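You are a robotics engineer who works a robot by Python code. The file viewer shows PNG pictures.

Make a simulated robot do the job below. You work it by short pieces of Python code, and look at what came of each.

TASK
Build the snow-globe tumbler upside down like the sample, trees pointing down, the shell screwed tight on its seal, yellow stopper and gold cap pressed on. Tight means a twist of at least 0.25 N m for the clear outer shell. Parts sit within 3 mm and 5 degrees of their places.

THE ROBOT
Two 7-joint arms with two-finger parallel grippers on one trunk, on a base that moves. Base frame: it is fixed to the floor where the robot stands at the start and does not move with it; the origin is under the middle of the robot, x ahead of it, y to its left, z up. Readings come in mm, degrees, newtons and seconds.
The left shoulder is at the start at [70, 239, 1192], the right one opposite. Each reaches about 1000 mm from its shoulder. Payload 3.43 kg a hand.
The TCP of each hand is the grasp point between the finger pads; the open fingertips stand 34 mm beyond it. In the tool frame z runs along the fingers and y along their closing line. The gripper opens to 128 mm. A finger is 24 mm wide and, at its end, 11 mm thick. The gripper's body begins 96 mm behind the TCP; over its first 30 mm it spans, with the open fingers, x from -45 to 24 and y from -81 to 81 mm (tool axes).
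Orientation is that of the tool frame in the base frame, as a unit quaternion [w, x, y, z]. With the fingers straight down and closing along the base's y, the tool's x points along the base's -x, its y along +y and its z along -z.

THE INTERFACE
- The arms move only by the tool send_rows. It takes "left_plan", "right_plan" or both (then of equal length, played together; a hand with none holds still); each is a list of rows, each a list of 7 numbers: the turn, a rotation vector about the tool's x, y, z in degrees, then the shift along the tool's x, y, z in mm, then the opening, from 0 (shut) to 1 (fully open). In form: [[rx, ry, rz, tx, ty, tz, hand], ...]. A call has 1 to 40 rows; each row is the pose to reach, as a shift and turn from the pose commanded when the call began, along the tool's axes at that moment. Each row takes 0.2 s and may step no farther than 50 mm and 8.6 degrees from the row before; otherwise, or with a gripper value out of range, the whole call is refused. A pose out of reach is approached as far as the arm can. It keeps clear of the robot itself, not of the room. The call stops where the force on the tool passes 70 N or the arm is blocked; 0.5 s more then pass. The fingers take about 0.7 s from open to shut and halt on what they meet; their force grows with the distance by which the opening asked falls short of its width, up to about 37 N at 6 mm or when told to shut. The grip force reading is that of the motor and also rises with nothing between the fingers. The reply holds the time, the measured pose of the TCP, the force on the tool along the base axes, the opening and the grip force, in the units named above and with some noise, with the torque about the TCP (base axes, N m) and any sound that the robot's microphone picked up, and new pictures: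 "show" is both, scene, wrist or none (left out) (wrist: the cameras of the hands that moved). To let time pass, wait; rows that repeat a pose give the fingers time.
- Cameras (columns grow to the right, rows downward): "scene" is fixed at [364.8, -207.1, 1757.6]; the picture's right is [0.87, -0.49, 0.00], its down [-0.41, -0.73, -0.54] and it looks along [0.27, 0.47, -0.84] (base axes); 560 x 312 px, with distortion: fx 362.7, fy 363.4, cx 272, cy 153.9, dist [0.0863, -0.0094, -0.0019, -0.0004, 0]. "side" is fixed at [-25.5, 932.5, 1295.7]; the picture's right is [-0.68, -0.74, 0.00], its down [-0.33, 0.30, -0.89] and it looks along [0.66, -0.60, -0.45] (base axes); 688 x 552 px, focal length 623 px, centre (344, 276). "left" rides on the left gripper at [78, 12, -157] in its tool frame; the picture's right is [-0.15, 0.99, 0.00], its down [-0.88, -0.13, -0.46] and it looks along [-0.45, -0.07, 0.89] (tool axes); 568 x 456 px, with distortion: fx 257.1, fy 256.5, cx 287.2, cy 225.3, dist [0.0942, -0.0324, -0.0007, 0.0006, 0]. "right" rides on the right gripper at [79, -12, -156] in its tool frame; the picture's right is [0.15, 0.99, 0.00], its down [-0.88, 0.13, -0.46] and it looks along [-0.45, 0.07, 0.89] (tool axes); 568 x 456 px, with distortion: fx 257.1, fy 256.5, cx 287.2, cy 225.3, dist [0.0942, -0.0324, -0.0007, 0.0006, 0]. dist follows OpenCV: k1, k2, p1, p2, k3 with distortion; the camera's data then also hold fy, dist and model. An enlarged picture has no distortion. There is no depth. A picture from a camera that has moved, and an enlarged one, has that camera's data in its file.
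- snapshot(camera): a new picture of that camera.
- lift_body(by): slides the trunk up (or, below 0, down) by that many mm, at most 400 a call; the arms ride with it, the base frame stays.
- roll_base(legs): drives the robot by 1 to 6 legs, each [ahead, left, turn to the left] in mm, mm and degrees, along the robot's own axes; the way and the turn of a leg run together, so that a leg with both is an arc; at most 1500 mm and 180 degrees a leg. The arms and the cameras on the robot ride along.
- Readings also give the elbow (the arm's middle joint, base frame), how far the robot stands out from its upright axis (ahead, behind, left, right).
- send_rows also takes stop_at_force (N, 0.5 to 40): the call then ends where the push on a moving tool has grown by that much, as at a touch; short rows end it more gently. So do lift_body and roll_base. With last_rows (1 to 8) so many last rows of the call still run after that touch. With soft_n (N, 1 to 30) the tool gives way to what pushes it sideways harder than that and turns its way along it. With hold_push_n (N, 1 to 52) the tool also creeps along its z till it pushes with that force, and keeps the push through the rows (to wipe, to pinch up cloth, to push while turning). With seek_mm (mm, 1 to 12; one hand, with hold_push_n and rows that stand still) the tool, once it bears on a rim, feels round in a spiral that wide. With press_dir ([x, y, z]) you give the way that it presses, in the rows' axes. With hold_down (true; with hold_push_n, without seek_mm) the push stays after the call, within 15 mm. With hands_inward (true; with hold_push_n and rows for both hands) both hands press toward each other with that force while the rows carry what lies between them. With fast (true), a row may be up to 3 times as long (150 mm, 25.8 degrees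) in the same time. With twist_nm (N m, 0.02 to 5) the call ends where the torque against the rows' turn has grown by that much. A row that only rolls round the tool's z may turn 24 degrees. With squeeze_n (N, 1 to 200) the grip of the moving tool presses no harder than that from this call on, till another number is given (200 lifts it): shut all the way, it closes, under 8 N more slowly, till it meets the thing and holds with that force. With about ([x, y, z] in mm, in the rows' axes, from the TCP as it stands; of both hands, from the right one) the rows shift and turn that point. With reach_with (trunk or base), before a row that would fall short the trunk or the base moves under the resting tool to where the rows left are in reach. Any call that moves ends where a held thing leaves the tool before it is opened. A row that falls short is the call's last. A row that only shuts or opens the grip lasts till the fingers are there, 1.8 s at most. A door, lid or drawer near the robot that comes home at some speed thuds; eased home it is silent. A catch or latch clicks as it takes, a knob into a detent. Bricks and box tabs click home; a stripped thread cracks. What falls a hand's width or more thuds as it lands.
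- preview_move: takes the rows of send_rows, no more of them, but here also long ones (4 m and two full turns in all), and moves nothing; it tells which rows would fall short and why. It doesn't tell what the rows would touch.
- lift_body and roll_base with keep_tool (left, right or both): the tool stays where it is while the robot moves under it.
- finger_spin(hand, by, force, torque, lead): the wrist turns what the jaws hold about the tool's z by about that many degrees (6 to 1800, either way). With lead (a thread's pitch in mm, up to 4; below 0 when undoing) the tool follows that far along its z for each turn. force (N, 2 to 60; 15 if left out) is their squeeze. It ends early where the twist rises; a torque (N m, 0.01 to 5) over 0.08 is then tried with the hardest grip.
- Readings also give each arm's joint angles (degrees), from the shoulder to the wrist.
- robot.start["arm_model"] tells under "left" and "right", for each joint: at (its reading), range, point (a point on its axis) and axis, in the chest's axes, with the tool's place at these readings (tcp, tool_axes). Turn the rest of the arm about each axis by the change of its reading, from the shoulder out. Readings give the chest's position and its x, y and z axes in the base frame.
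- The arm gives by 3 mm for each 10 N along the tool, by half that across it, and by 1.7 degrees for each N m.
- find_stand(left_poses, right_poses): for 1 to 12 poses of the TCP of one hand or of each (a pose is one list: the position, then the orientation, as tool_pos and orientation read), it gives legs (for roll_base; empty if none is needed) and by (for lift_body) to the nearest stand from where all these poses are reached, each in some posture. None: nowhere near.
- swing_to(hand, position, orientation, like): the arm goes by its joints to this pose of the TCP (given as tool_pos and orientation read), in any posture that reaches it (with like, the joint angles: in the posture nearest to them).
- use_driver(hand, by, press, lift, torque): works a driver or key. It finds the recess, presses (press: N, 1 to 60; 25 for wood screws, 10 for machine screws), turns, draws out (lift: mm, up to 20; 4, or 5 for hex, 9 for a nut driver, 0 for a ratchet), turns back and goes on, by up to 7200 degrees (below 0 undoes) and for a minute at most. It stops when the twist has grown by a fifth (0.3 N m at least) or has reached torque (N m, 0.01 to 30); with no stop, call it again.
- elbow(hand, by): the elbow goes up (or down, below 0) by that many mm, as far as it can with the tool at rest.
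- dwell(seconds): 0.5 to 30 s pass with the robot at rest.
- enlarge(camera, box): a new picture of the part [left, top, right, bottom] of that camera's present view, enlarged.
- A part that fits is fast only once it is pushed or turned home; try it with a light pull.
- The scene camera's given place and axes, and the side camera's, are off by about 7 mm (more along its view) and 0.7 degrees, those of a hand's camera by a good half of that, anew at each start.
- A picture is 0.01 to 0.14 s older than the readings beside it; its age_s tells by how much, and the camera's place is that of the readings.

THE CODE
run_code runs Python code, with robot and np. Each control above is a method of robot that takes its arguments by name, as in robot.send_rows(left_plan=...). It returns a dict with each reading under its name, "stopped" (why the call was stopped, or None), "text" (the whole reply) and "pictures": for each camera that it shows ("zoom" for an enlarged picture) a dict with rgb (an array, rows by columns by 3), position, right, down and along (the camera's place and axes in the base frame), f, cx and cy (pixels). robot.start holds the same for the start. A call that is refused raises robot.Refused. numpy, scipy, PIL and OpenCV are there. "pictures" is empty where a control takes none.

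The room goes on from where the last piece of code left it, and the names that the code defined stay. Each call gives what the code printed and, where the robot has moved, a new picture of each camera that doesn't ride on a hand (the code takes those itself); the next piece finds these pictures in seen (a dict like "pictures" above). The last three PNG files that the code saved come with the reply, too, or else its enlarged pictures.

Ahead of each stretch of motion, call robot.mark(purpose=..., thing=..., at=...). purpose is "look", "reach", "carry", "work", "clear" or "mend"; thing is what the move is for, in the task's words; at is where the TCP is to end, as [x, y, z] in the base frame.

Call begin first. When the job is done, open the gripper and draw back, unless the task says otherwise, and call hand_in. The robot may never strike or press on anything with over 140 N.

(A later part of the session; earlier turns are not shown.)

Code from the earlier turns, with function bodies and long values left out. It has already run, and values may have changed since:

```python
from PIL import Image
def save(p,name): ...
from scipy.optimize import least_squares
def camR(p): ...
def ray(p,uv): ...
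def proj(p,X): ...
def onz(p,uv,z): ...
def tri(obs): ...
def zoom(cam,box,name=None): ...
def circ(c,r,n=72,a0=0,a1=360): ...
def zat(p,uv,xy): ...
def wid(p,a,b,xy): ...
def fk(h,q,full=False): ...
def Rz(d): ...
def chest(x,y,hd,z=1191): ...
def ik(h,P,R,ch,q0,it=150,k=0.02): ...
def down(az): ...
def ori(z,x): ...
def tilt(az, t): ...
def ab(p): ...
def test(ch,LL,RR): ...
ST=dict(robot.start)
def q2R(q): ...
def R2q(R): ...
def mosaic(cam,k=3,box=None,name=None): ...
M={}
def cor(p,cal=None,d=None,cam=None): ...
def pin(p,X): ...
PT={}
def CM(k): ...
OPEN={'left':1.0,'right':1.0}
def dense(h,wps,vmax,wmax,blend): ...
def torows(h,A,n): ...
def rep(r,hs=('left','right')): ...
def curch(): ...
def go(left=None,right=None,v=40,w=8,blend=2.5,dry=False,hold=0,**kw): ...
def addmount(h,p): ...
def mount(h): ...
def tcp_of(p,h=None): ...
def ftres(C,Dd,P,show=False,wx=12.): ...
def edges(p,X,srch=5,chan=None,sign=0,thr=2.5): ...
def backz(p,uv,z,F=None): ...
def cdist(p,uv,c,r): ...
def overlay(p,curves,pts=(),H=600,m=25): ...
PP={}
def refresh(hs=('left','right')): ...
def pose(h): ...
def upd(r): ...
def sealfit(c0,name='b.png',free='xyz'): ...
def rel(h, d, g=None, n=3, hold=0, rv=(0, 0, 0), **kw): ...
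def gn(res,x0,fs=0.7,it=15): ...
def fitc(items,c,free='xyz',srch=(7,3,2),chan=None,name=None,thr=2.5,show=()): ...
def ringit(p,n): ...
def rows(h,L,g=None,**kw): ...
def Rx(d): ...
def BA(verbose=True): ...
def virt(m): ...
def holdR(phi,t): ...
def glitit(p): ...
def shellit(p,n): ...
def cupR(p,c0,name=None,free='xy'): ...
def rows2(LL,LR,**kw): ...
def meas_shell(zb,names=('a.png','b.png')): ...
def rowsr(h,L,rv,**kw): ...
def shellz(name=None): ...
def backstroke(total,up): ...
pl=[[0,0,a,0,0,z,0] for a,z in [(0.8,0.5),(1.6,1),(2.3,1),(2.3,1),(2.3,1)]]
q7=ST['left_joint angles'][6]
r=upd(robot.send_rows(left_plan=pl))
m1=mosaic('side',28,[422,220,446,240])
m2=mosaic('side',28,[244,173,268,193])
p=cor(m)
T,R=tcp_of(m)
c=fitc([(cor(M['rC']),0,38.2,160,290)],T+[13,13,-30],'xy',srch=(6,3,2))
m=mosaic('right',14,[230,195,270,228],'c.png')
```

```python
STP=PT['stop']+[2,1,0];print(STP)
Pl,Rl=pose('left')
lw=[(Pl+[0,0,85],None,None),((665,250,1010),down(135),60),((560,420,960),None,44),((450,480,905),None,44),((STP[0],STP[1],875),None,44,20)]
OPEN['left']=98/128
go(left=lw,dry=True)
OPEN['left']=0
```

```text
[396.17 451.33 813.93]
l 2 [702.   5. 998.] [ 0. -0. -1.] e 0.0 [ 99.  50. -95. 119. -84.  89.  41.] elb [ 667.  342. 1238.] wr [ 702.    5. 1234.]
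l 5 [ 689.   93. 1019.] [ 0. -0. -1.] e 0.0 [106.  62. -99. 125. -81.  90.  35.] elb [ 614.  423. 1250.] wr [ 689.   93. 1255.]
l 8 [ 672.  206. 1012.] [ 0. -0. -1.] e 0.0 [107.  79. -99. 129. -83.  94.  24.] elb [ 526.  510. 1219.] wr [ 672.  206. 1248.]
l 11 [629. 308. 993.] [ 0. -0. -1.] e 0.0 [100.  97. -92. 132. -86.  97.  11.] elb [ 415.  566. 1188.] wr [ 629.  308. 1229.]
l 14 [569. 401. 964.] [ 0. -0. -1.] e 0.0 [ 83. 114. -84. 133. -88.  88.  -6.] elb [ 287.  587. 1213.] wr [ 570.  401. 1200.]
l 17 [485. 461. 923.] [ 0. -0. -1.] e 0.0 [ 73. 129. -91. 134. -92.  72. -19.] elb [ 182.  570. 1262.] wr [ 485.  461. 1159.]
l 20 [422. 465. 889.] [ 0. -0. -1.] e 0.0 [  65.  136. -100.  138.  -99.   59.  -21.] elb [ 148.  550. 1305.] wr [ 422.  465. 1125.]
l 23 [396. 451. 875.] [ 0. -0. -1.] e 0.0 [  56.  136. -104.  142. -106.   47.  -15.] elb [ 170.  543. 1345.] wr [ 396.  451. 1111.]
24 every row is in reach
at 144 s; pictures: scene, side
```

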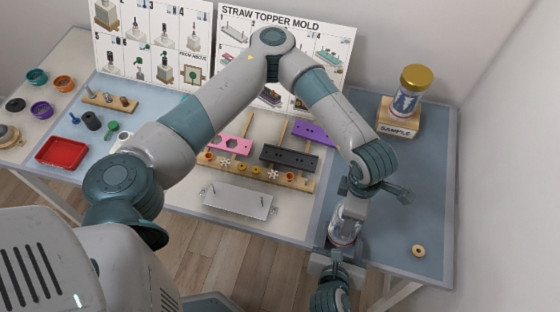

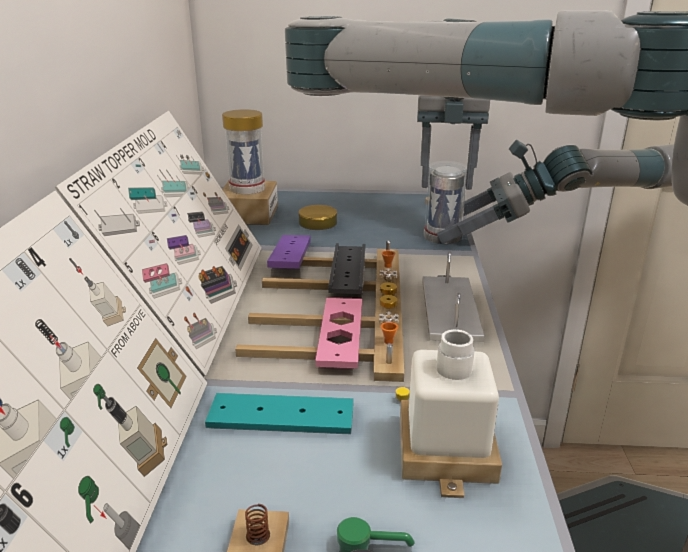

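```python
robot.mark(purpose='clear',thing='clear outer shell',at=[702,1,1020])
r=rows('left',[(0,0,0,100)])
assert r['left_grip_width']>85
robot.mark(purpose='reach',thing='yellow stopper',at=[396,451,842])
Pl,Rl=pose('left')
lw=[(Pl+[0,0,90],None,None),((685,120,1020),down(135),100),((665,250,1010),down(135),70),((560,420,960),None,44),((450,480,905),None,44),((STP[0],STP[1],872),None,44,20)]
r=go(left=lw,hold=1);rep(r,['right'])
M['l9']=mosaic('left',2.5,[100,0,480,310],'a.png')
M['d24']=mosaic('side',10,[368,360,436,415],'b.png')
```

```text
t 144.2 stopped: None chest [137.8, -43.5, 1191.2]
  left [703.73   1.85 936.43] z [0.0, -0.002, -1.0] az 130.4 F [0.7, 0.6, 0.2] T [-0.02, -0.03, -0.02] w 99.6 g 0.1 
    q [88.0, 49.6, -90.0, 120.5, -92.0, 89.3, 41.7] elb [673.0, 339.3, 1181.6]
  * left_mean force [-0.58, -0.14, 1.04]
  * right_mean force [0.09, 0.63, 0.48]
  * left joints allow a turn about the tool's z of [210.0, -130.0]
    reading [702.4, -0.6, 937.7]
t 149.4 stopped: None chest [137.3, -42.1, 1191.0]
  left [395.99 452.61 872.11] z [0.001, -0.004, -1.0] az 134.6 F [-0.3, -0.3, -0.3] T [-0.01, 0.0, 0.0] w 43.9 g 0.0 
    q [87.0, 143.2, -107.5, 141.9, -103.9, 76.2, -24.9] elb [73.7, 534.1, 1198.1]
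  * left joints allow a turn about the tool's z of [220.0, -200.0]
t 149.4 stopped: None chest [137.3, -42.1, 1191.0]
  right [687.39 -13.59 831.92] z [0.627, 0.593, -0.505] az -136.5 F [-0.9, -0.1, -0.7] T [0.0, 0.0, 0.01] w 76.2 g 28.0 
    q [52.2, 12.7, -86.4, 108.9, -162.4, 46.2, 42.0] elb [410.4, -468.7, 931.9]
  * left joints allow a turn about the tool's z of [220.0, -200.0]
at 149 s; pictures: scene, side, a.png, b.png
```

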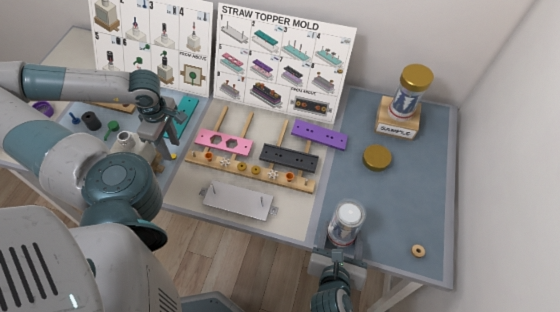

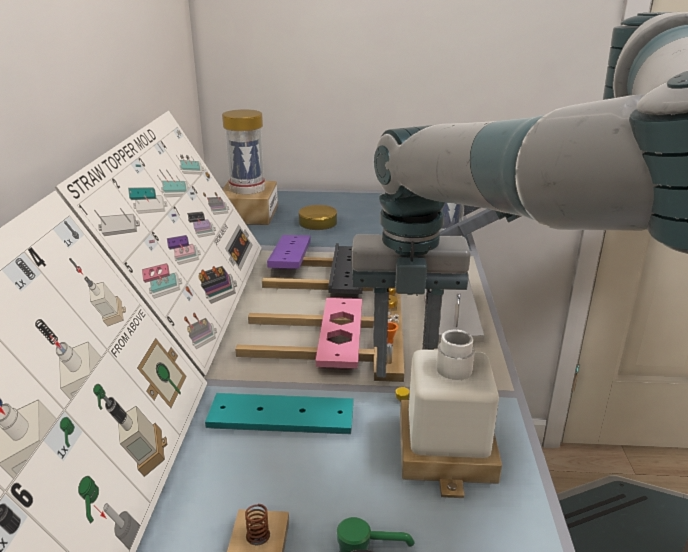

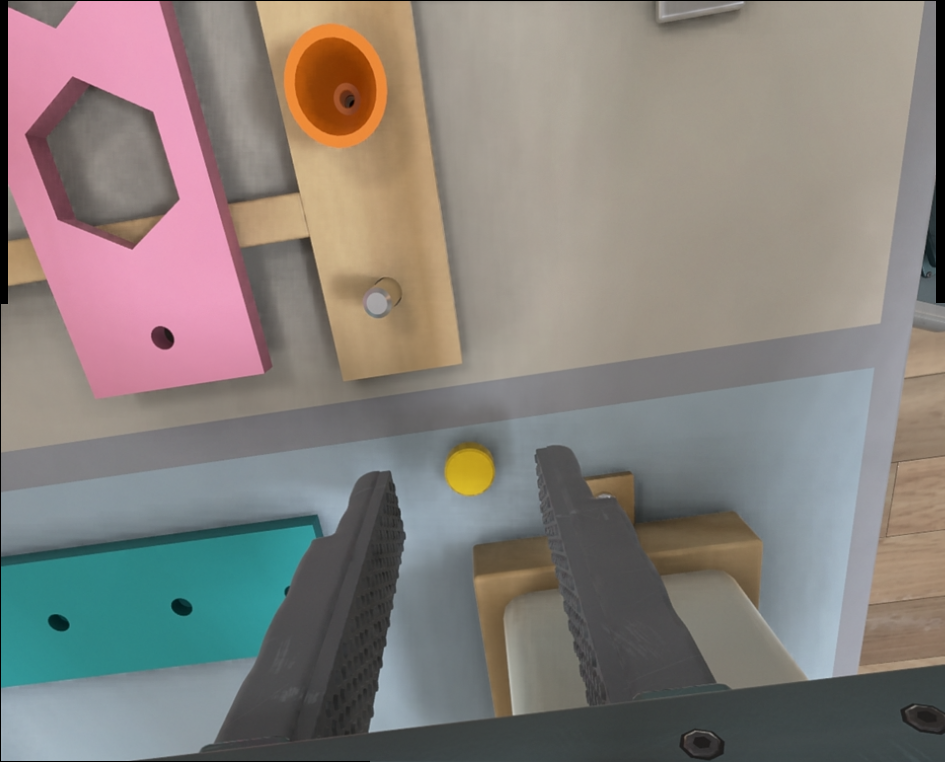

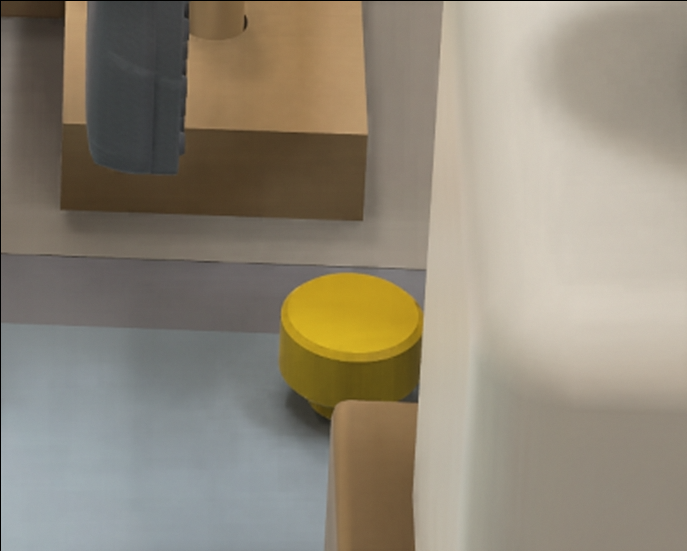

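```python
def relocate(m,obs):
    p0=cor(m)
    def res(x): 
        q=cor(m,None,x);return np.r_[((pin(q,[PT[n] for n in obs])-np.array(list(obs.values())))/0.8).ravel(),x/[3,3,3,.3,.3,.3]]
    s=least_squares(res,np.zeros(6));q=cor(m,None,s.x);print('reloc',s.x,np.abs(s.fun[:-6]).max())
    T,R=tcp_of(m);A=camR(q).T@camR(p0);return q,q['position']+A@(T-p0['position']),A@R
q,T,R=relocate(M['l9'],dict(p1=(162.5,337.7),t1=(181.7,606.7),t2=(58.5,622.7),o1=(335.5,86),mL=(881.5,323)))
print(T,R[:,2],{n:pin(q,PT[n]) for n in('t1','t2','t3')})
q,T,R=relocate(M['l9'],dict(p1=(162.5,337.7),t2=(181.7,606.7),t3=(58.5,622.7),o1=(335.5,86),mL=(881.5,323)))
print(T,R[:,2])
d=cor(M['d24'])
st=fitc([(d,0,8.2,250,380),(d,-0.8,9,50,200),(q,-0.4,8.8,40,230)],PT['stop'],'xyz',srch=(6,3,2),name='a.png',show=[(-8,9),(-13,5)]);print(st[:3]-T,R.T@(st[:3]-T))
```

```text
reloc [32.35 65.6  38.51 21.12 -3.24 -4.95] 46.82032552621539
[371.65 452.25 850.56] [ 0.29 -0.24 -0.93] {'t1': array([[219.16, 619.4 ]]), 't2': array([[ 93.4 , 627.17]]), 't3': array([[-43.8, 635.6]])}
reloc [ 2.63 -2.39 -4.14 -0.1  -0.15 -0.13] 0.673950375534389
[396.46 448.33 874.86] [ 0. -0. -1.]
fit [394.41 450.01 814.35   0.  ] [(43, 0.24, 0.24), (49, 0.26, 0.26), (63, 0.0, 0.75)]
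[ -2.05   1.69 -60.51] [-2.81  0.36 60.51]
at 149 s; pictures: a.png
```

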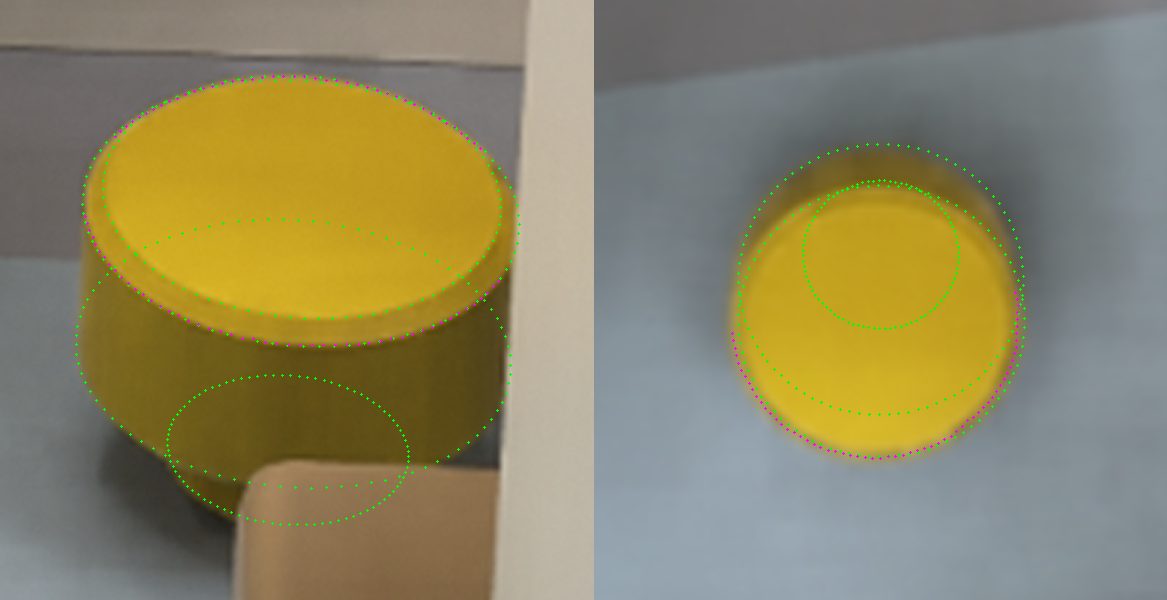

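```python
L=[(-1.2,1,-3,36),(-2,1.7,-8)]+[(-2,1.7,-z) for z in(13,18,23,27,30.5,32.5)]
r=rows('left',L,stop_at_force=3)
m=mosaic('left',6,[240,170,334,246],'a.png');p,F=virt(m)
M['d25']=mosaic('side',10,[368,360,436,415],'b.png')
st=fitc([(p,-0.6,9,-90,90)],(0,0,-28),'xy',srch=(14,5,2),chan=(1,0,-1))
st=fitc([(p,-0.6,9,-90,90),(p,-8,9,130,230)],st,'xyz',srch=(4,3,2),chan=(1,0,-1))
```

```text
t 151.4 stopped: None chest [136.6, -41.6, 1192.4]
  left [391.62 454.01 842.46] z [-0.002, -0.003, -1.0] az 134.7 F [-0.8, 0.1, 1.0] T [0.0, 0.01, -0.03] w 35.9 g 0.1 
    q [77.8, 138.9, -113.9, 140.2, -109.7, 62.7, -20.7] elb [110.5, 546.0, 1242.0]
  * left joints allow a turn about the tool's z of [220.0, -200.0]
    reading [390.9, 453.1, 843.2]
fit [ -1.8   -0.85 -28.     0.  ] [(59, 0.24, 0.26)]
fit [  0.41  -1.14 -32.74   0.  ] [(60, -0.0, 0.0), (33, -0.01, 0.01)]
at 151 s; pictures: scene, side, a.png, b.png
```

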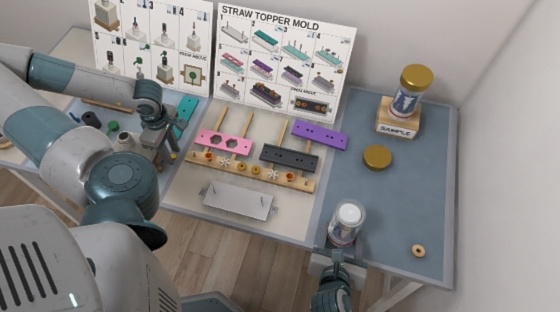

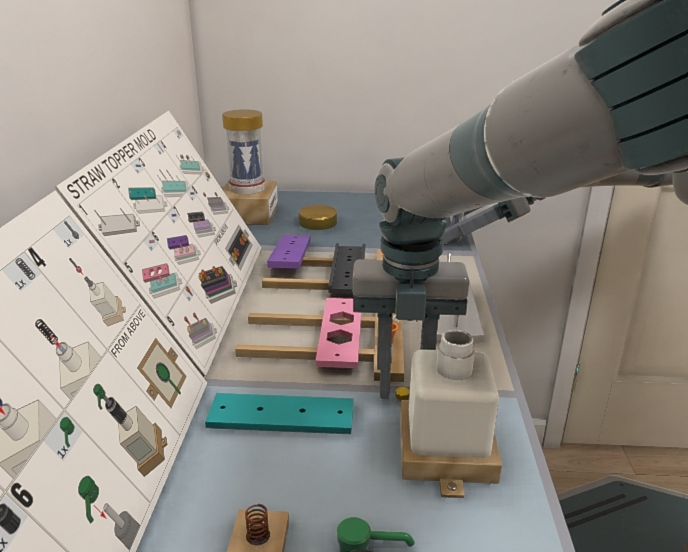

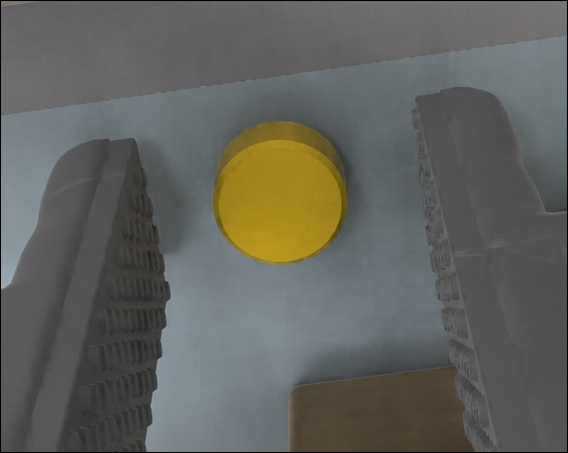

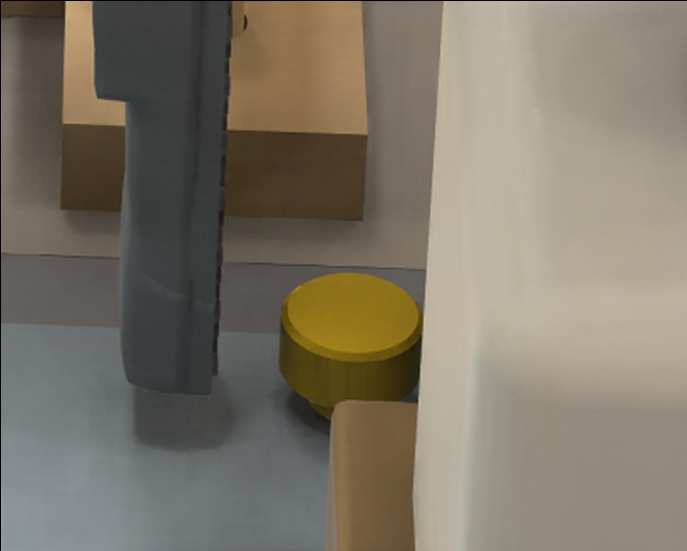

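```python
dv=F.T@np.array([-0.6,-0.9,-2.5])
r=rows('left',[(*dv,28)]*2+[(*dv,0)]*3,squeeze_n=20)
m=mosaic('left',6,[240,170,334,246],'a.png');p,F=virt(m)
M['d26']=mosaic('side',10,[368,360,436,415],'b.png')
st=fitc([(p,-0.6,9,-60,60)],(0,0,-28),'xy',srch=(14,5,2),chan=(1,0,-1))
st=fitc([(p,-0.6,9,-60,60),(p,-8,9,130,230)],st,'xy',srch=(4,3,2),chan=(1,0,-1))
Pl,Rl=pose('left')
lw=[(Pl+[0,0,32],None,None,15),((450,480,905),down(135),None),((560,420,960),None,None),((665,250,1015),None,None),((700,20,1025),None,None),((702.5,1,1015),None,None,20),((702.5,1,998),None,None,12)]
go(left=lw,dry=True)
```

```text
t 153.2 stopped: None chest [136.6, -41.6, 1192.4]
  left [395.33 453.89 838.94] z [-0.003, -0.002, -1.0] az 134.7 F [0.4, 0.4, -0.3] T [0.01, 0.02, -0.01] w 16.7 g 18.1 
    q [78.0, 138.2, -114.3, 140.1, -110.3, 62.8, -20.0] elb [112.7, 548.6, 1243.0]
  * left_mean force [0.09, 0.0, -0.3]
  * right_mean force [-0.37, -0.04, 0.44]
  * left joints allow a turn about the tool's z of [220.0, -200.0]
    reading [392.6, 452.4, 840.2]
fit [  1.11  -0.18 -28.     0.  ] [(37, 0.01, 0.01)]
fit [  1.18  -0.2  -28.     0.  ] [(37, 0.26, 0.26), (33, 0.49, 0.49)]
l 2 [399. 456. 865.] [-0. -0. -1.] e 0.0 [  61.  135. -106.  140. -107.   51.  -17.] elb [ 162.  552. 1321.] wr [ 400.  456. 1101.]
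l 5 [473. 466. 916.] [-0. -0. -1.] e 0.0 [ 52. 131. -87. 135. -91.  54. -20.] elb [ 213.  553. 1350.] wr [ 473.  466. 1152.]
l 8 [561. 410. 961.] [ 0. -0. -1.] e 0.0 [ 49. 120. -67. 133. -85.  67.  -9.] elb [ 291.  568. 1325.] wr [ 561.  410. 1197.]
l 11 [623. 318. 993.] [ 0. -0. -1.] e 0.0 [ 41. 103. -42. 132. -83.  83.   8.] elb [ 397.  566. 1266.] wr [ 623.  318. 1229.]
l 14 [ 670.  216. 1016.] [ 0. -0. -1.] e 0.0 [ 59.  77. -44. 129. -85. 107.  25.] elb [ 530.  507. 1153.] wr [ 670.  216. 1252.]
l 17 [ 688.  101. 1021.] [ 0. -0. -1.] e 0.0 [ 89.  63. -77. 126. -83. 100.  38.] elb [ 618.  426. 1195.] wr [ 688.  101. 1257.]
l 20 [ 701.    9. 1016.] [ 0. -0. -1.] e 0.0 [101.  50. -94. 119. -82.  90.  44.] elb [ 664.  345. 1246.] wr [ 701.    9. 1252.]
l 23 [702.   1. 998.] [ 0. -0. -1.] e 0.0 [102.  49. -99. 119. -83.  86.  45.] elb [ 667.  337. 1253.] wr [ 703.    1. 1234.]
24 every row is in reach
at 153 s; pictures: scene, side, a.png, b.png
```

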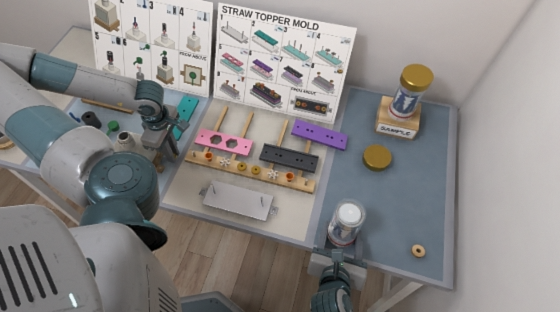

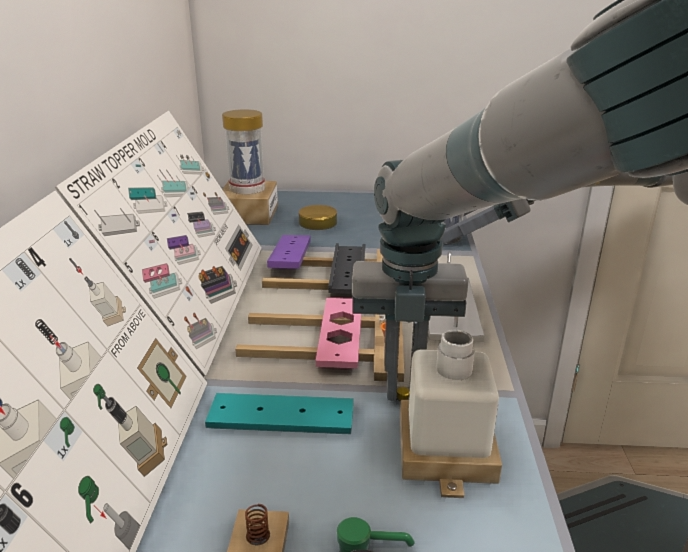

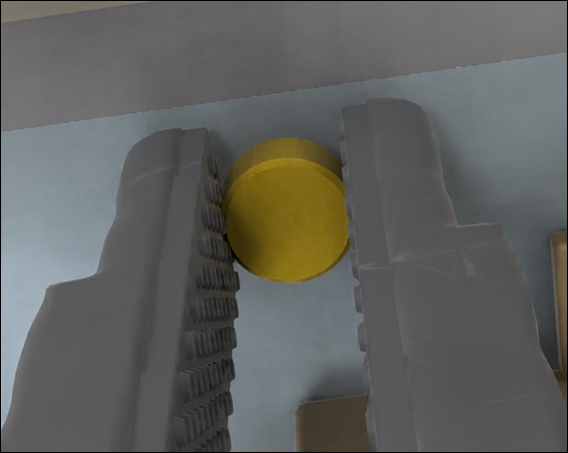

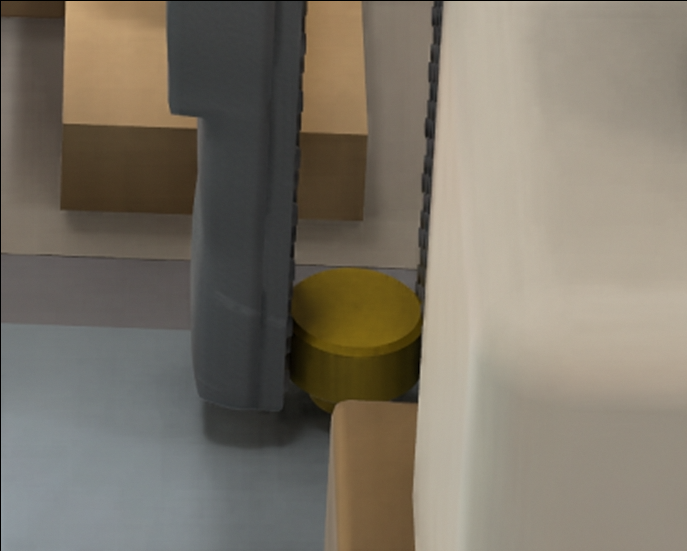

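```python
robot.mark(purpose='carry',thing='yellow stopper',at=[702,1,981])
PP['left']=(np.array([393.5,453.3,839.8]),pose('left')[1])
r=go(left=lw,hold=1)
M['l10']=mosaic('left',6,[240,150,334,226],'a.png')
M['l11']=mosaic('left',3,[190,110,379,262],'c.png')
M['d27']=mosaic('side',12,[420,140,477,186],'b.png');print(ST['left_tool_pos'],q2R(ST['left_orientation'])[:,2]*1000)
```

```text
t 158.5 stopped: None chest [139.1, -43.8, 1189.5]
  left [705.11   0.78 994.98] z [0.005, -0.001, -1.0] az 135.2 F [-0.2, 0.2, -0.6] T [0.01, 0.0, 0.0] w 16.7 g 18.5 
    q [85.9, 48.6, -76.9, 120.1, -87.8, 100.1, 46.9] elb [676.4, 333.6, 1176.6]
  * left joints allow a turn about the tool's z of [210.0, -120.0]
[703.2, -0.1, 997.3] [   4.46    0.32 -999.99]
at 158 s; pictures: scene, side, a.png, c.png, b.png
```

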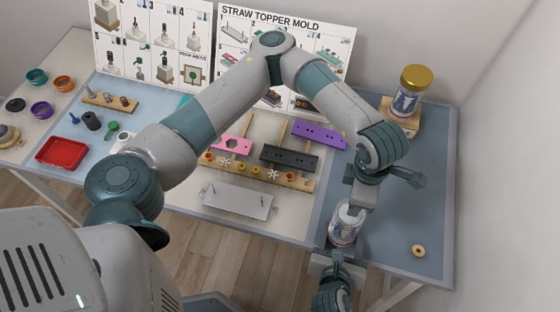

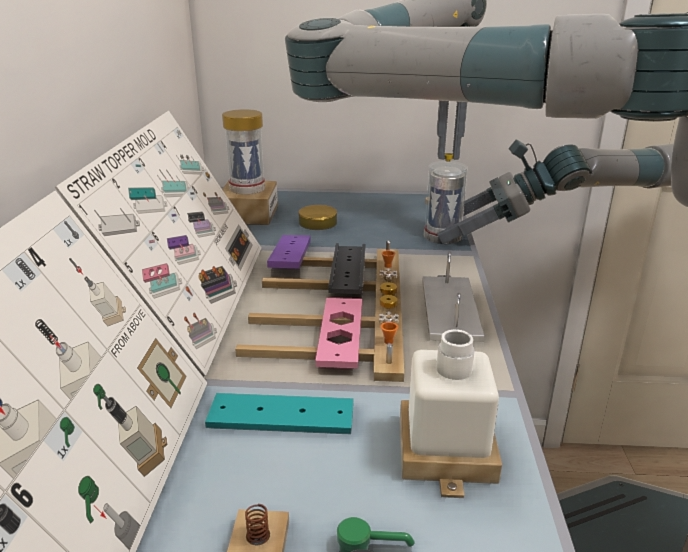

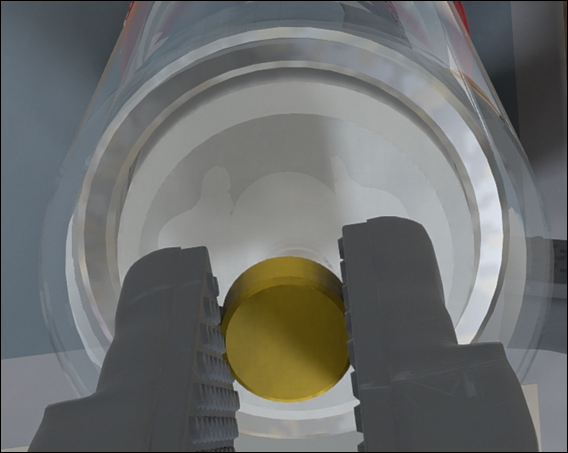

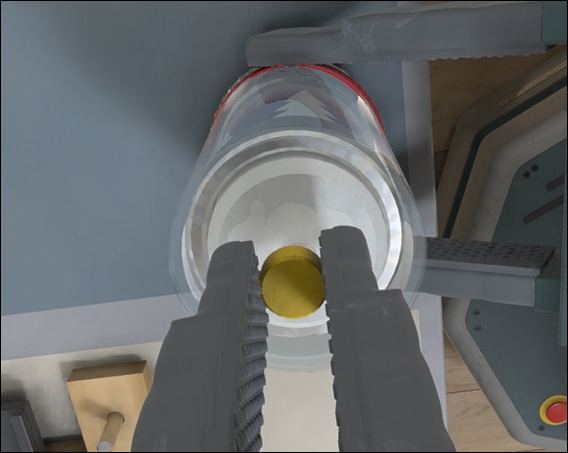

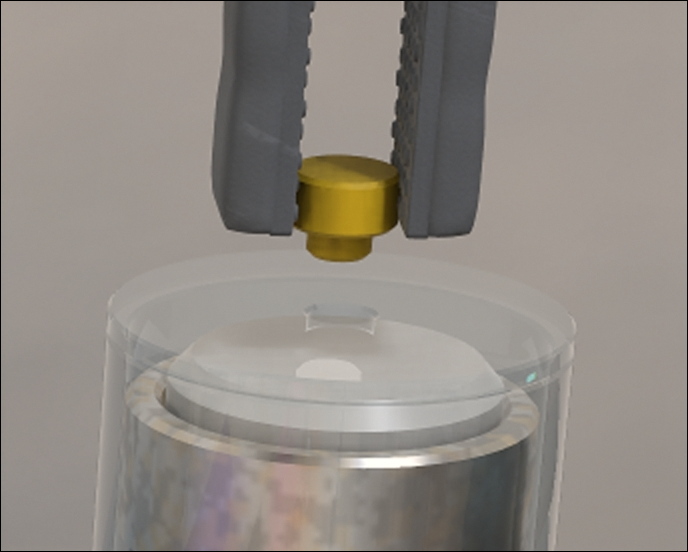

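```python
def stop_off(ml,ml2,md,us,uh,names=('a.png','b.png')):
    p=cor(ml);p2=cor(ml2);d=cor(md);T,R=tcp_of(ml)
    s0=T+R@[-0.5,-0.2,26.5]
    sh=zat(d,us,s0[:2])-s0;d['position']=d['position']-sh
    st=fitc([(p,-0.6,9,75,195),(p,-8,9,-95,5),(d,-8,9,80,175),(d,0,8.2,260,360)],s0,'xyz',srch=(6,3,2),chan=(1,0,-1),name=names[0],show=[(-13,5.5)])
    h=fitc([(p2,-0.3,37,-20,20),(p2,-0.3,37,115,150),(p2,-0.3,37,235,290),(d,0,36.7,225,270),(d,0,36.7,345,395),(d,-0.3,37,60,200)],zat(d,uh,st[:2]),'xyz',srch=(9,4,2),thr=0.8,name=names[1],show=[(0,6)])
    print('hole-stopper',h[:3]-st[:3],ab(h-st));return h[:3]-st[:3]
o=stop_off(M['l10'],M['l11'],M['d27'],(348,169),(342,315))
```

```text
fit [705.15   1.43 968.42   0.  ] [(33, 0.48, 0.48), (26, 0.77, 0.77), (28, -0.37, 0.37), (33, -0.49, 0.49)]
fit [703.84   1.63 945.09   0.  ] [(9, 0.84, 1.31), (8, 0.25, 0.38), (15, 0.14, 0.68), (15, -0.13, 0.33), (15, -0.66, 0.66), (25, -0.8, 0.85)]
hole-stopper [ -1.31   0.2  -23.32] [ -0.78   1.07 -23.32]
at 158 s; pictures: a.png, b.png
```

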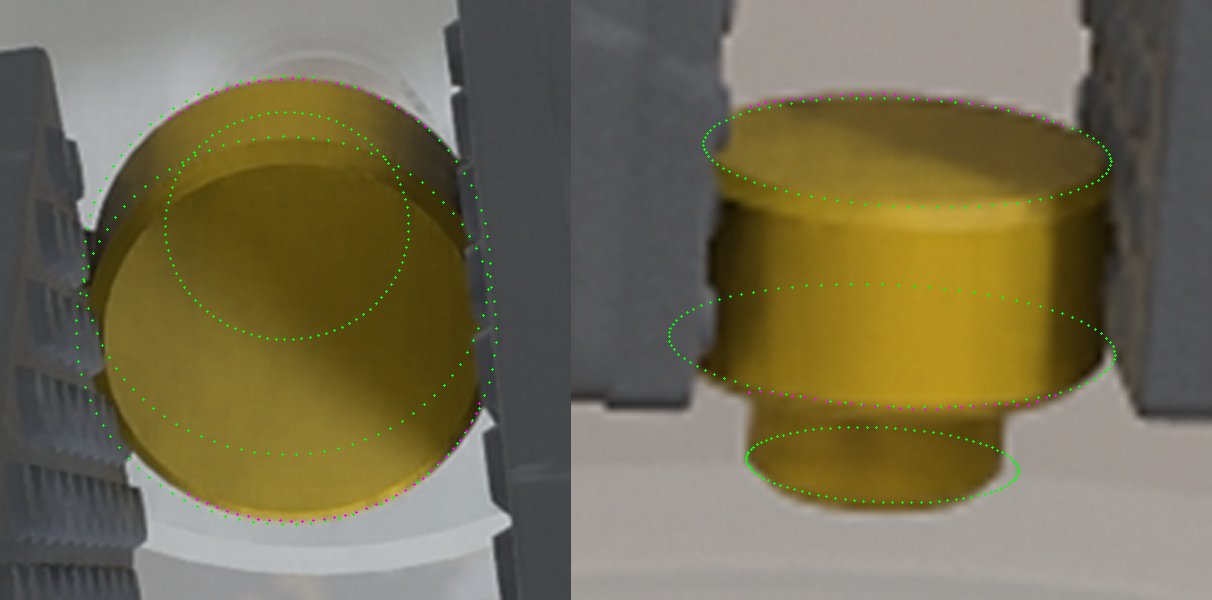

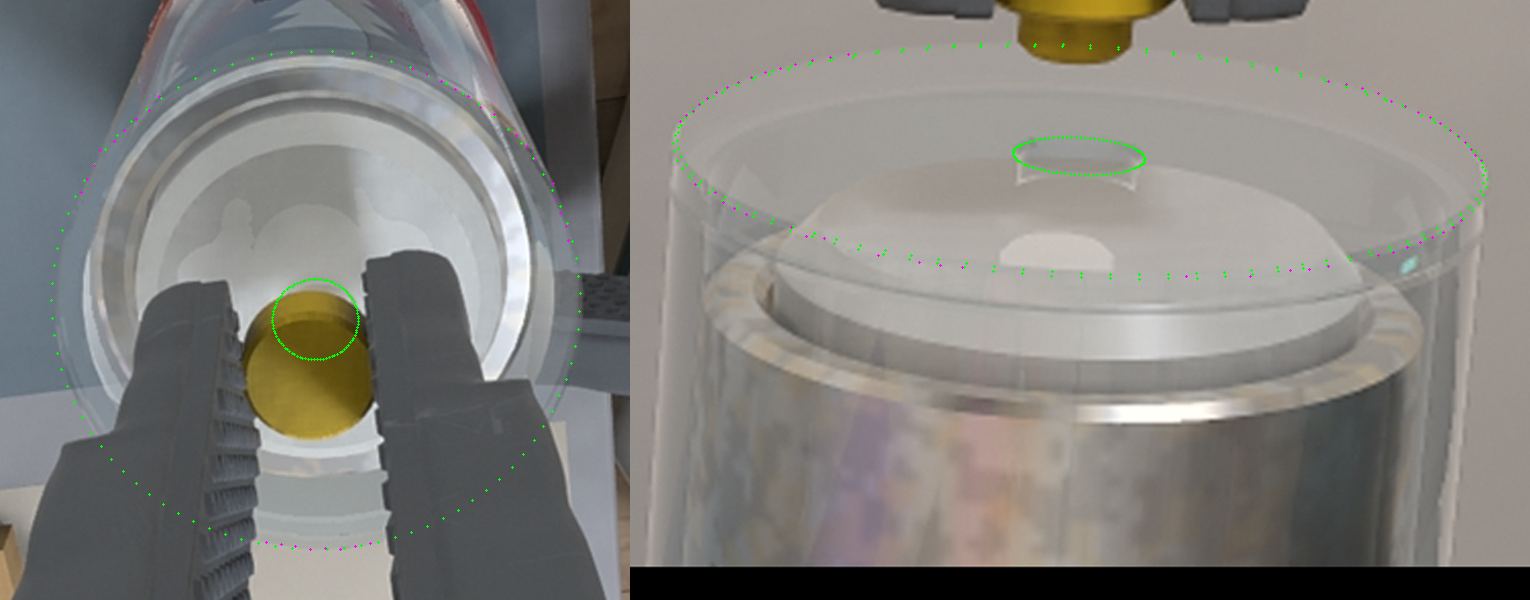

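```python
da,db=-1.1,1.0;dx,dy=(da-db)*.7071,(da+db)*.7071
r=rows('left',[(dx,dy,-z) for z in(2,4.5,7,8.5,10,11,12,13,14,15,16,17,18)],stop_at_force=8)
print(r['text'][-300:])
M['l12']=mosaic('left',3,[190,130,379,282],'a.png')
M['d28']=mosaic('side',12,[420,140,477,186],'b.png')
```

```text
t 161.6 stopped: stopped in row 13 (left hand): the force on the tool changed by as much as was asked; the commanded pose now lies on the row's line, as far along as the tool got chest [139.0, -43.9, 1189.4]
  left [700.76   1.1  982.12] z [0.004, -0.004, -1.0] az 135.2 F [-0.1, -1.6, 0.7] T [-0.07, 0.03, -0.03] w 16.7 g 18.5 
    q [84.4, 48.9, -77.3, 120.7, -89.2, 99.1, 47.0] elb [675.0, 334.3, 1168.7]
  * left joints allow a turn about the tool's z of [210.0, -120.0]
  * heard snap
  * stopped in row 13 (left hand) the force on the tool changed by as much as was asked; the commanded pose now lies on the row's line, as far along as the tool got
    reading [701.3, 0.2, 983.1]
st position: [139.0, -43.9, 1189.4]
chest axes: [[0.9376, -0.3477, -0.0038], [0.3477, 0.9376, -0.0011], [0.004, -0.0003, 1.0]]
heard: snap
stopped in row 13 (left hand): the force on the tool changed by as much as was asked; the commanded pose now lies on the row's line, as far along as the tool got
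at 162 s; pictures: scene, side, a.png, b.png
```

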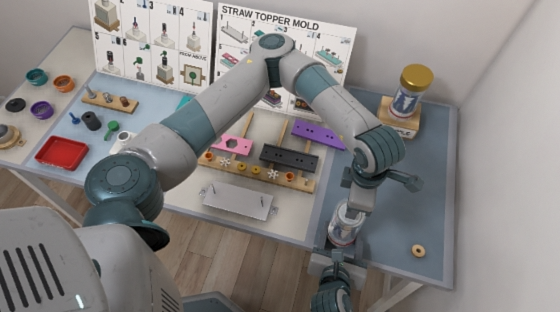

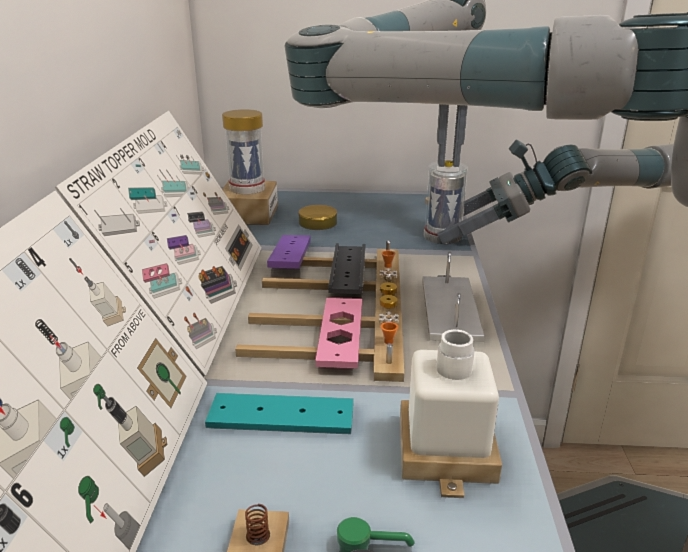

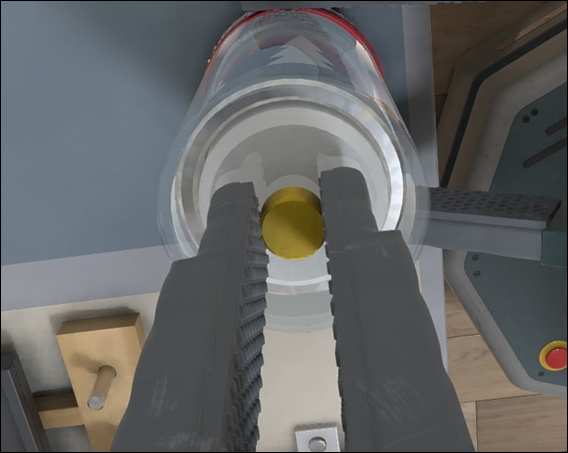

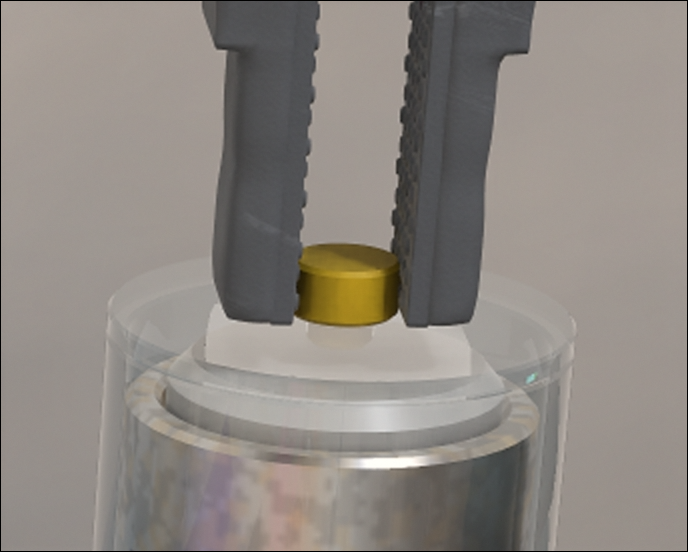

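```python
robot.mark(purpose='work',thing='yellow stopper',at=[701,1,981])
r=rows('left',[(0,0,-z) for z in(1.5,3,4.5,4.5,4.5)])
m=mosaic('side',12,[420,140,477,186],'a.png')
r=rows('left',[(0,0,z) for z in(2.5,4.8,5.7,5.7,5.7)])
m=mosaic('side',12,[420,140,477,186],'b.png')
```

```text
t 162.7 stopped: None chest [137.8, -43.7, 1188.9]
  left [700.67   1.09 982.15] z [0.005, -0.004, -1.0] az 135.2 F [-0.2, -0.4, 10.0] T [0.0, 0.02, -0.01] w 16.7 g 18.0 
    q [84.3, 48.9, -77.3, 120.6, -89.3, 99.1, 46.9] elb [673.9, 332.1, 1166.2]
  * left_mean force [0.41, -0.28, 10.4]
  * right_mean force [0.98, 0.3, 0.39]
  * left joints allow a turn about the tool's z of [210.0, -120.0]
    reading [701.2, 0.2, 983.1]
t 163.8 stopped: None chest [138.0, -44.3, 1190.1]
  left [702.68   1.38 982.41] z [0.002, -0.005, -1.0] az 135.2 F [0.3, -1.6, -2.9] T [-0.11, 0.04, 0.01] w 16.7 g 17.5 
    q [84.3, 49.0, -77.2, 120.7, -89.2, 99.0, 46.9] elb [672.7, 337.2, 1166.5]
  * left_mean force [-0.43, -1.4, -1.61]
  * right_mean force [0.64, 1.39, 0.47]
  * left joints allow a turn about the tool's z of [210.0, -120.0]
    reading [700.5, 0.5, 983.7]
at 164 s; pictures: scene, side, a.png, b.png
```

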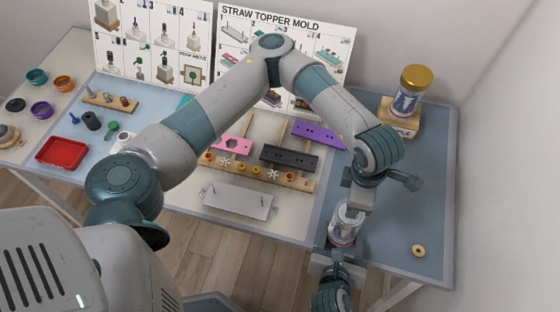

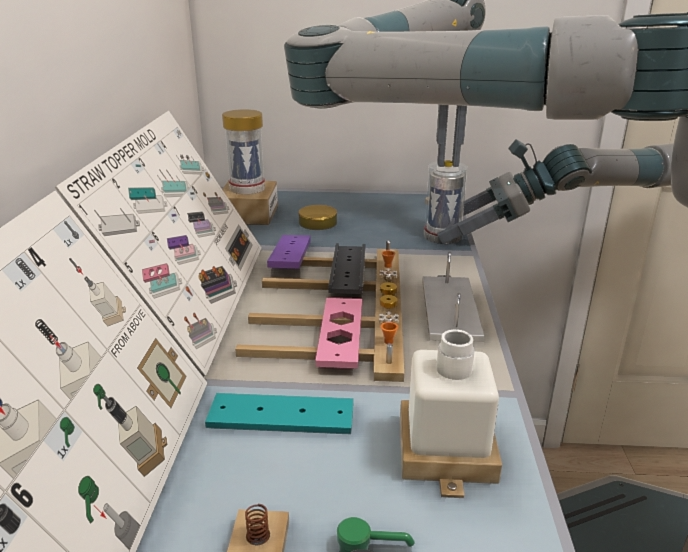

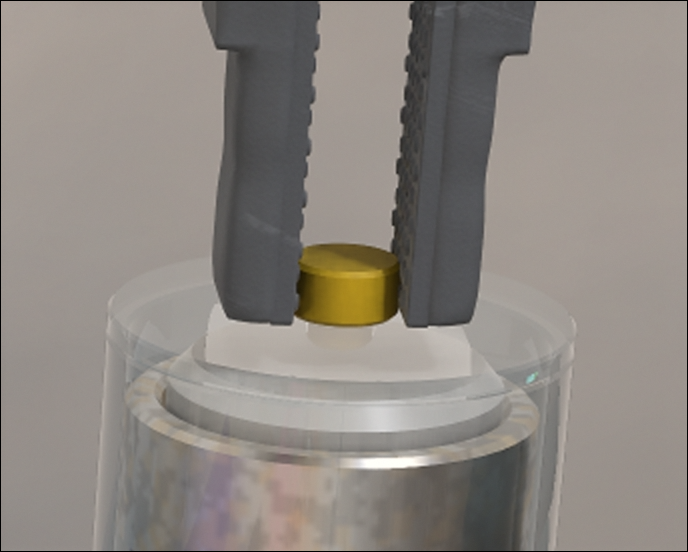

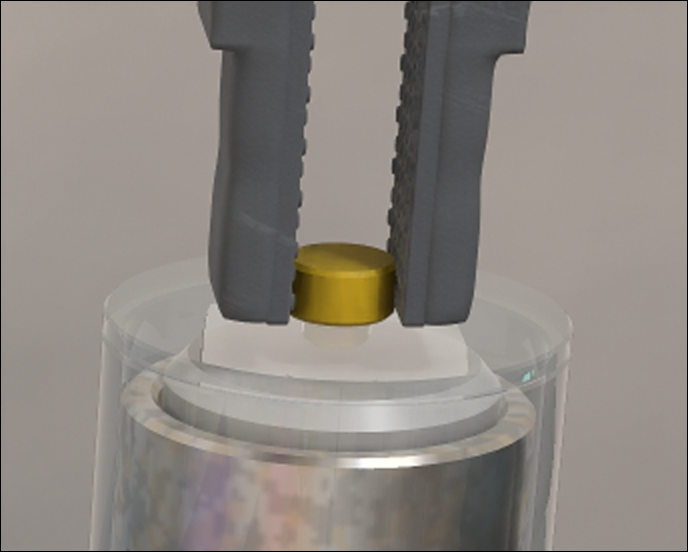

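```python
robot.mark(purpose='clear',thing='yellow stopper',at=[702,1,1015])
r=rows('left',[(0,0,-0.7,0),(0,0,-0.7,50)])
assert r['left_grip_width']>35
robot.mark(purpose='reach',thing='gold cap',at=[930,141,840])
Pl,Rl=pose('left')
lw=[(Pl+[0,0,40],None,None,25),((790,55,1015),down(135),90),((929,141,950),None,108),((929,141,880),None,108,25)]
r=go(left=lw,hold=1)
M['l13']=mosaic('left',2.5,[100,0,480,310],'a.png')
m=mosaic('side',12,[420,140,477,186],'b.png')
p=cor(M['l13']);T,R=tcp_of(M['l13'])
```

```text
t 164.5 stopped: None chest [137.8, -44.3, 1190.2]
  left [702.48   2.41 983.26] z [0.006, 0.001, -1.0] az 135.2 F [0.0, -0.7, 0.2] T [0.03, 0.04, 0.01] w 50.4 g 0.1 
    q [84.5, 48.8, -77.3, 120.7, -89.2, 99.4, 47.1] elb [676.0, 332.0, 1166.0]
  * left joints allow a turn about the tool's z of [210.0, -120.0]
    reading [701.8, 1.0, 984.4]
t 167.8 stopped: None chest [138.3, -44.0, 1190.1]
  left [929.74 140.16 877.74] z [-0.004, -0.003, -1.0] az 135.1 F [0.9, 0.4, 0.6] T [-0.01, -0.02, -0.01] w 107.5 g 0.1 
    q [77.3, 51.3, -79.5, 76.0, -97.8, 88.6, -0.5] elb [661.9, 351.1, 1132.5]
  * left joints allow a turn about the tool's z of [170.0, -170.0]
at 168 s; pictures: scene, side, a.png, b.png
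```

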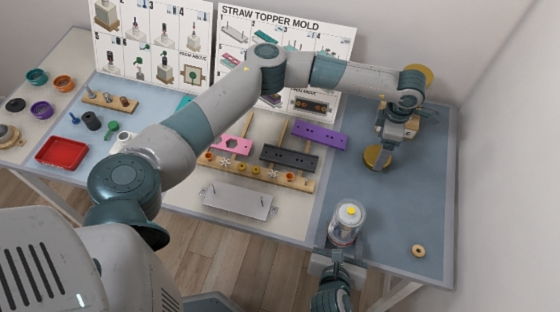

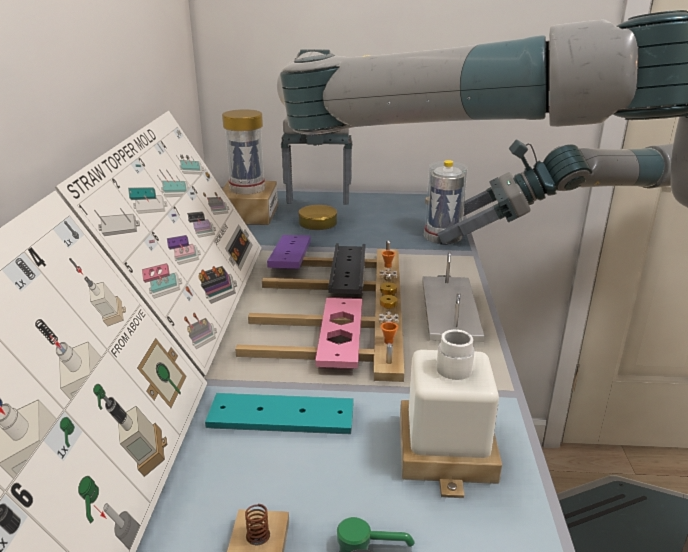

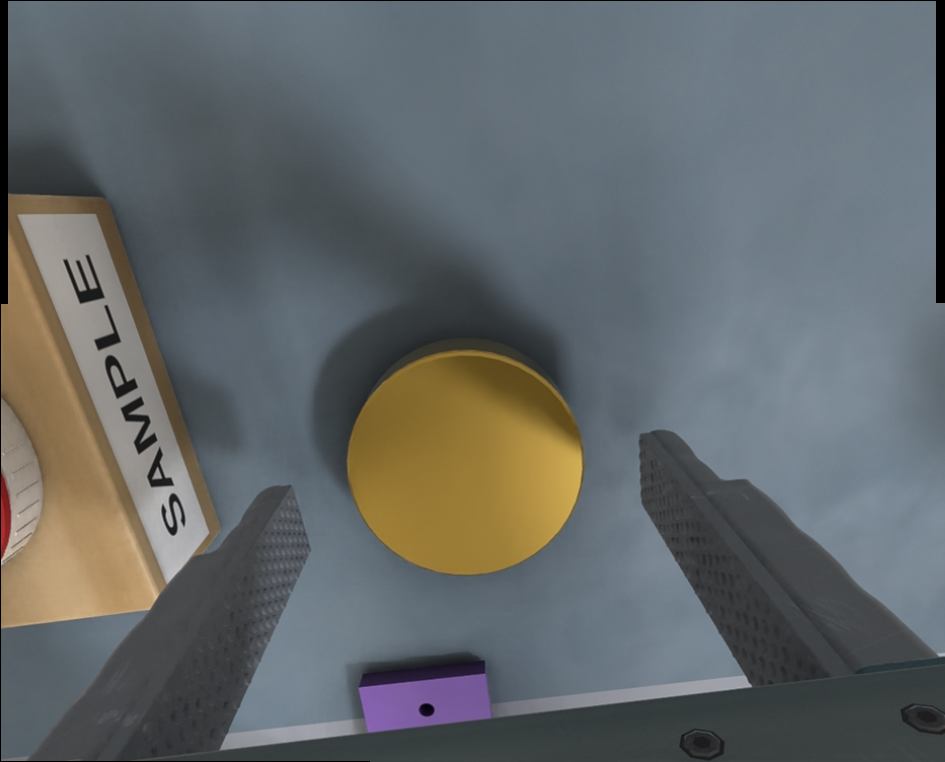

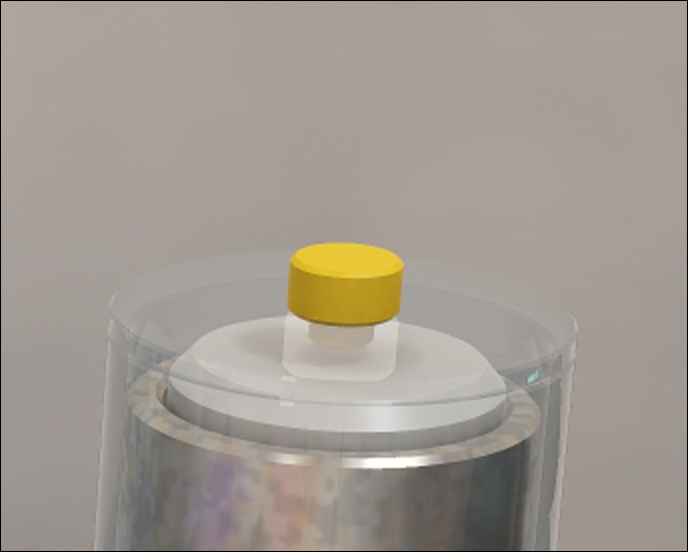

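```python
def capit(p,n): return [(p,-1,40.3,n+90,n+270),(p,0,39.3,n-60,n+60)]
x=fitc(capit(p,-45),onz(p,(465,462),824),'xyz',srch=(7,3,2),chan=(1,0,-1),name='a.png',show=[(-25,40.3)]);dL=x[:3]-T;print(dL,ST['left_tool_pos'])
assert np.abs(dL[:2]).max()<6 and -60<dL[2]<-50
# levelled: tips end about 19 mm below the cap's top
dz=dL[2]+15.5
L=[(dL[0]*min(1,s*4),dL[1]*min(1,s*4),dz*s) for s in(0.08,0.2,0.33,0.46,0.59,0.72,0.85,0.95,1)]
r=rows('left',L,stop_at_force=4)
m=mosaic('left',3,[190,125,379,277],'b.png');p,F=virt(m)
x=fitc(capit(p,180),(0,0,-15.5),'xyz',srch=(9,3,2),chan=(1,0,-1))
m=mosaic('side',8,[275,175,361,244],'c.png');print(q2R(ST['left_orientation'])[:,2]*1000)
```

```text
fit [931.38 139.09 827.79   0.  ] [(55, 0.08, 0.44), (40, -0.02, 0.05)]
[  1.63  -1.06 -49.95] [929.6, 138.5, 880.0]
Traceback (most recent call last):
  File "code78", line 3, in <module>
    assert np.abs(dL[:2]).max()<6 and -60<dL[2]<-50
           ^^^^^^^^^^^^^^^^^^^^^^^^^^^^^^^^^^^^^^^^
AssertionError
at 168 s; pictures: a.png
```

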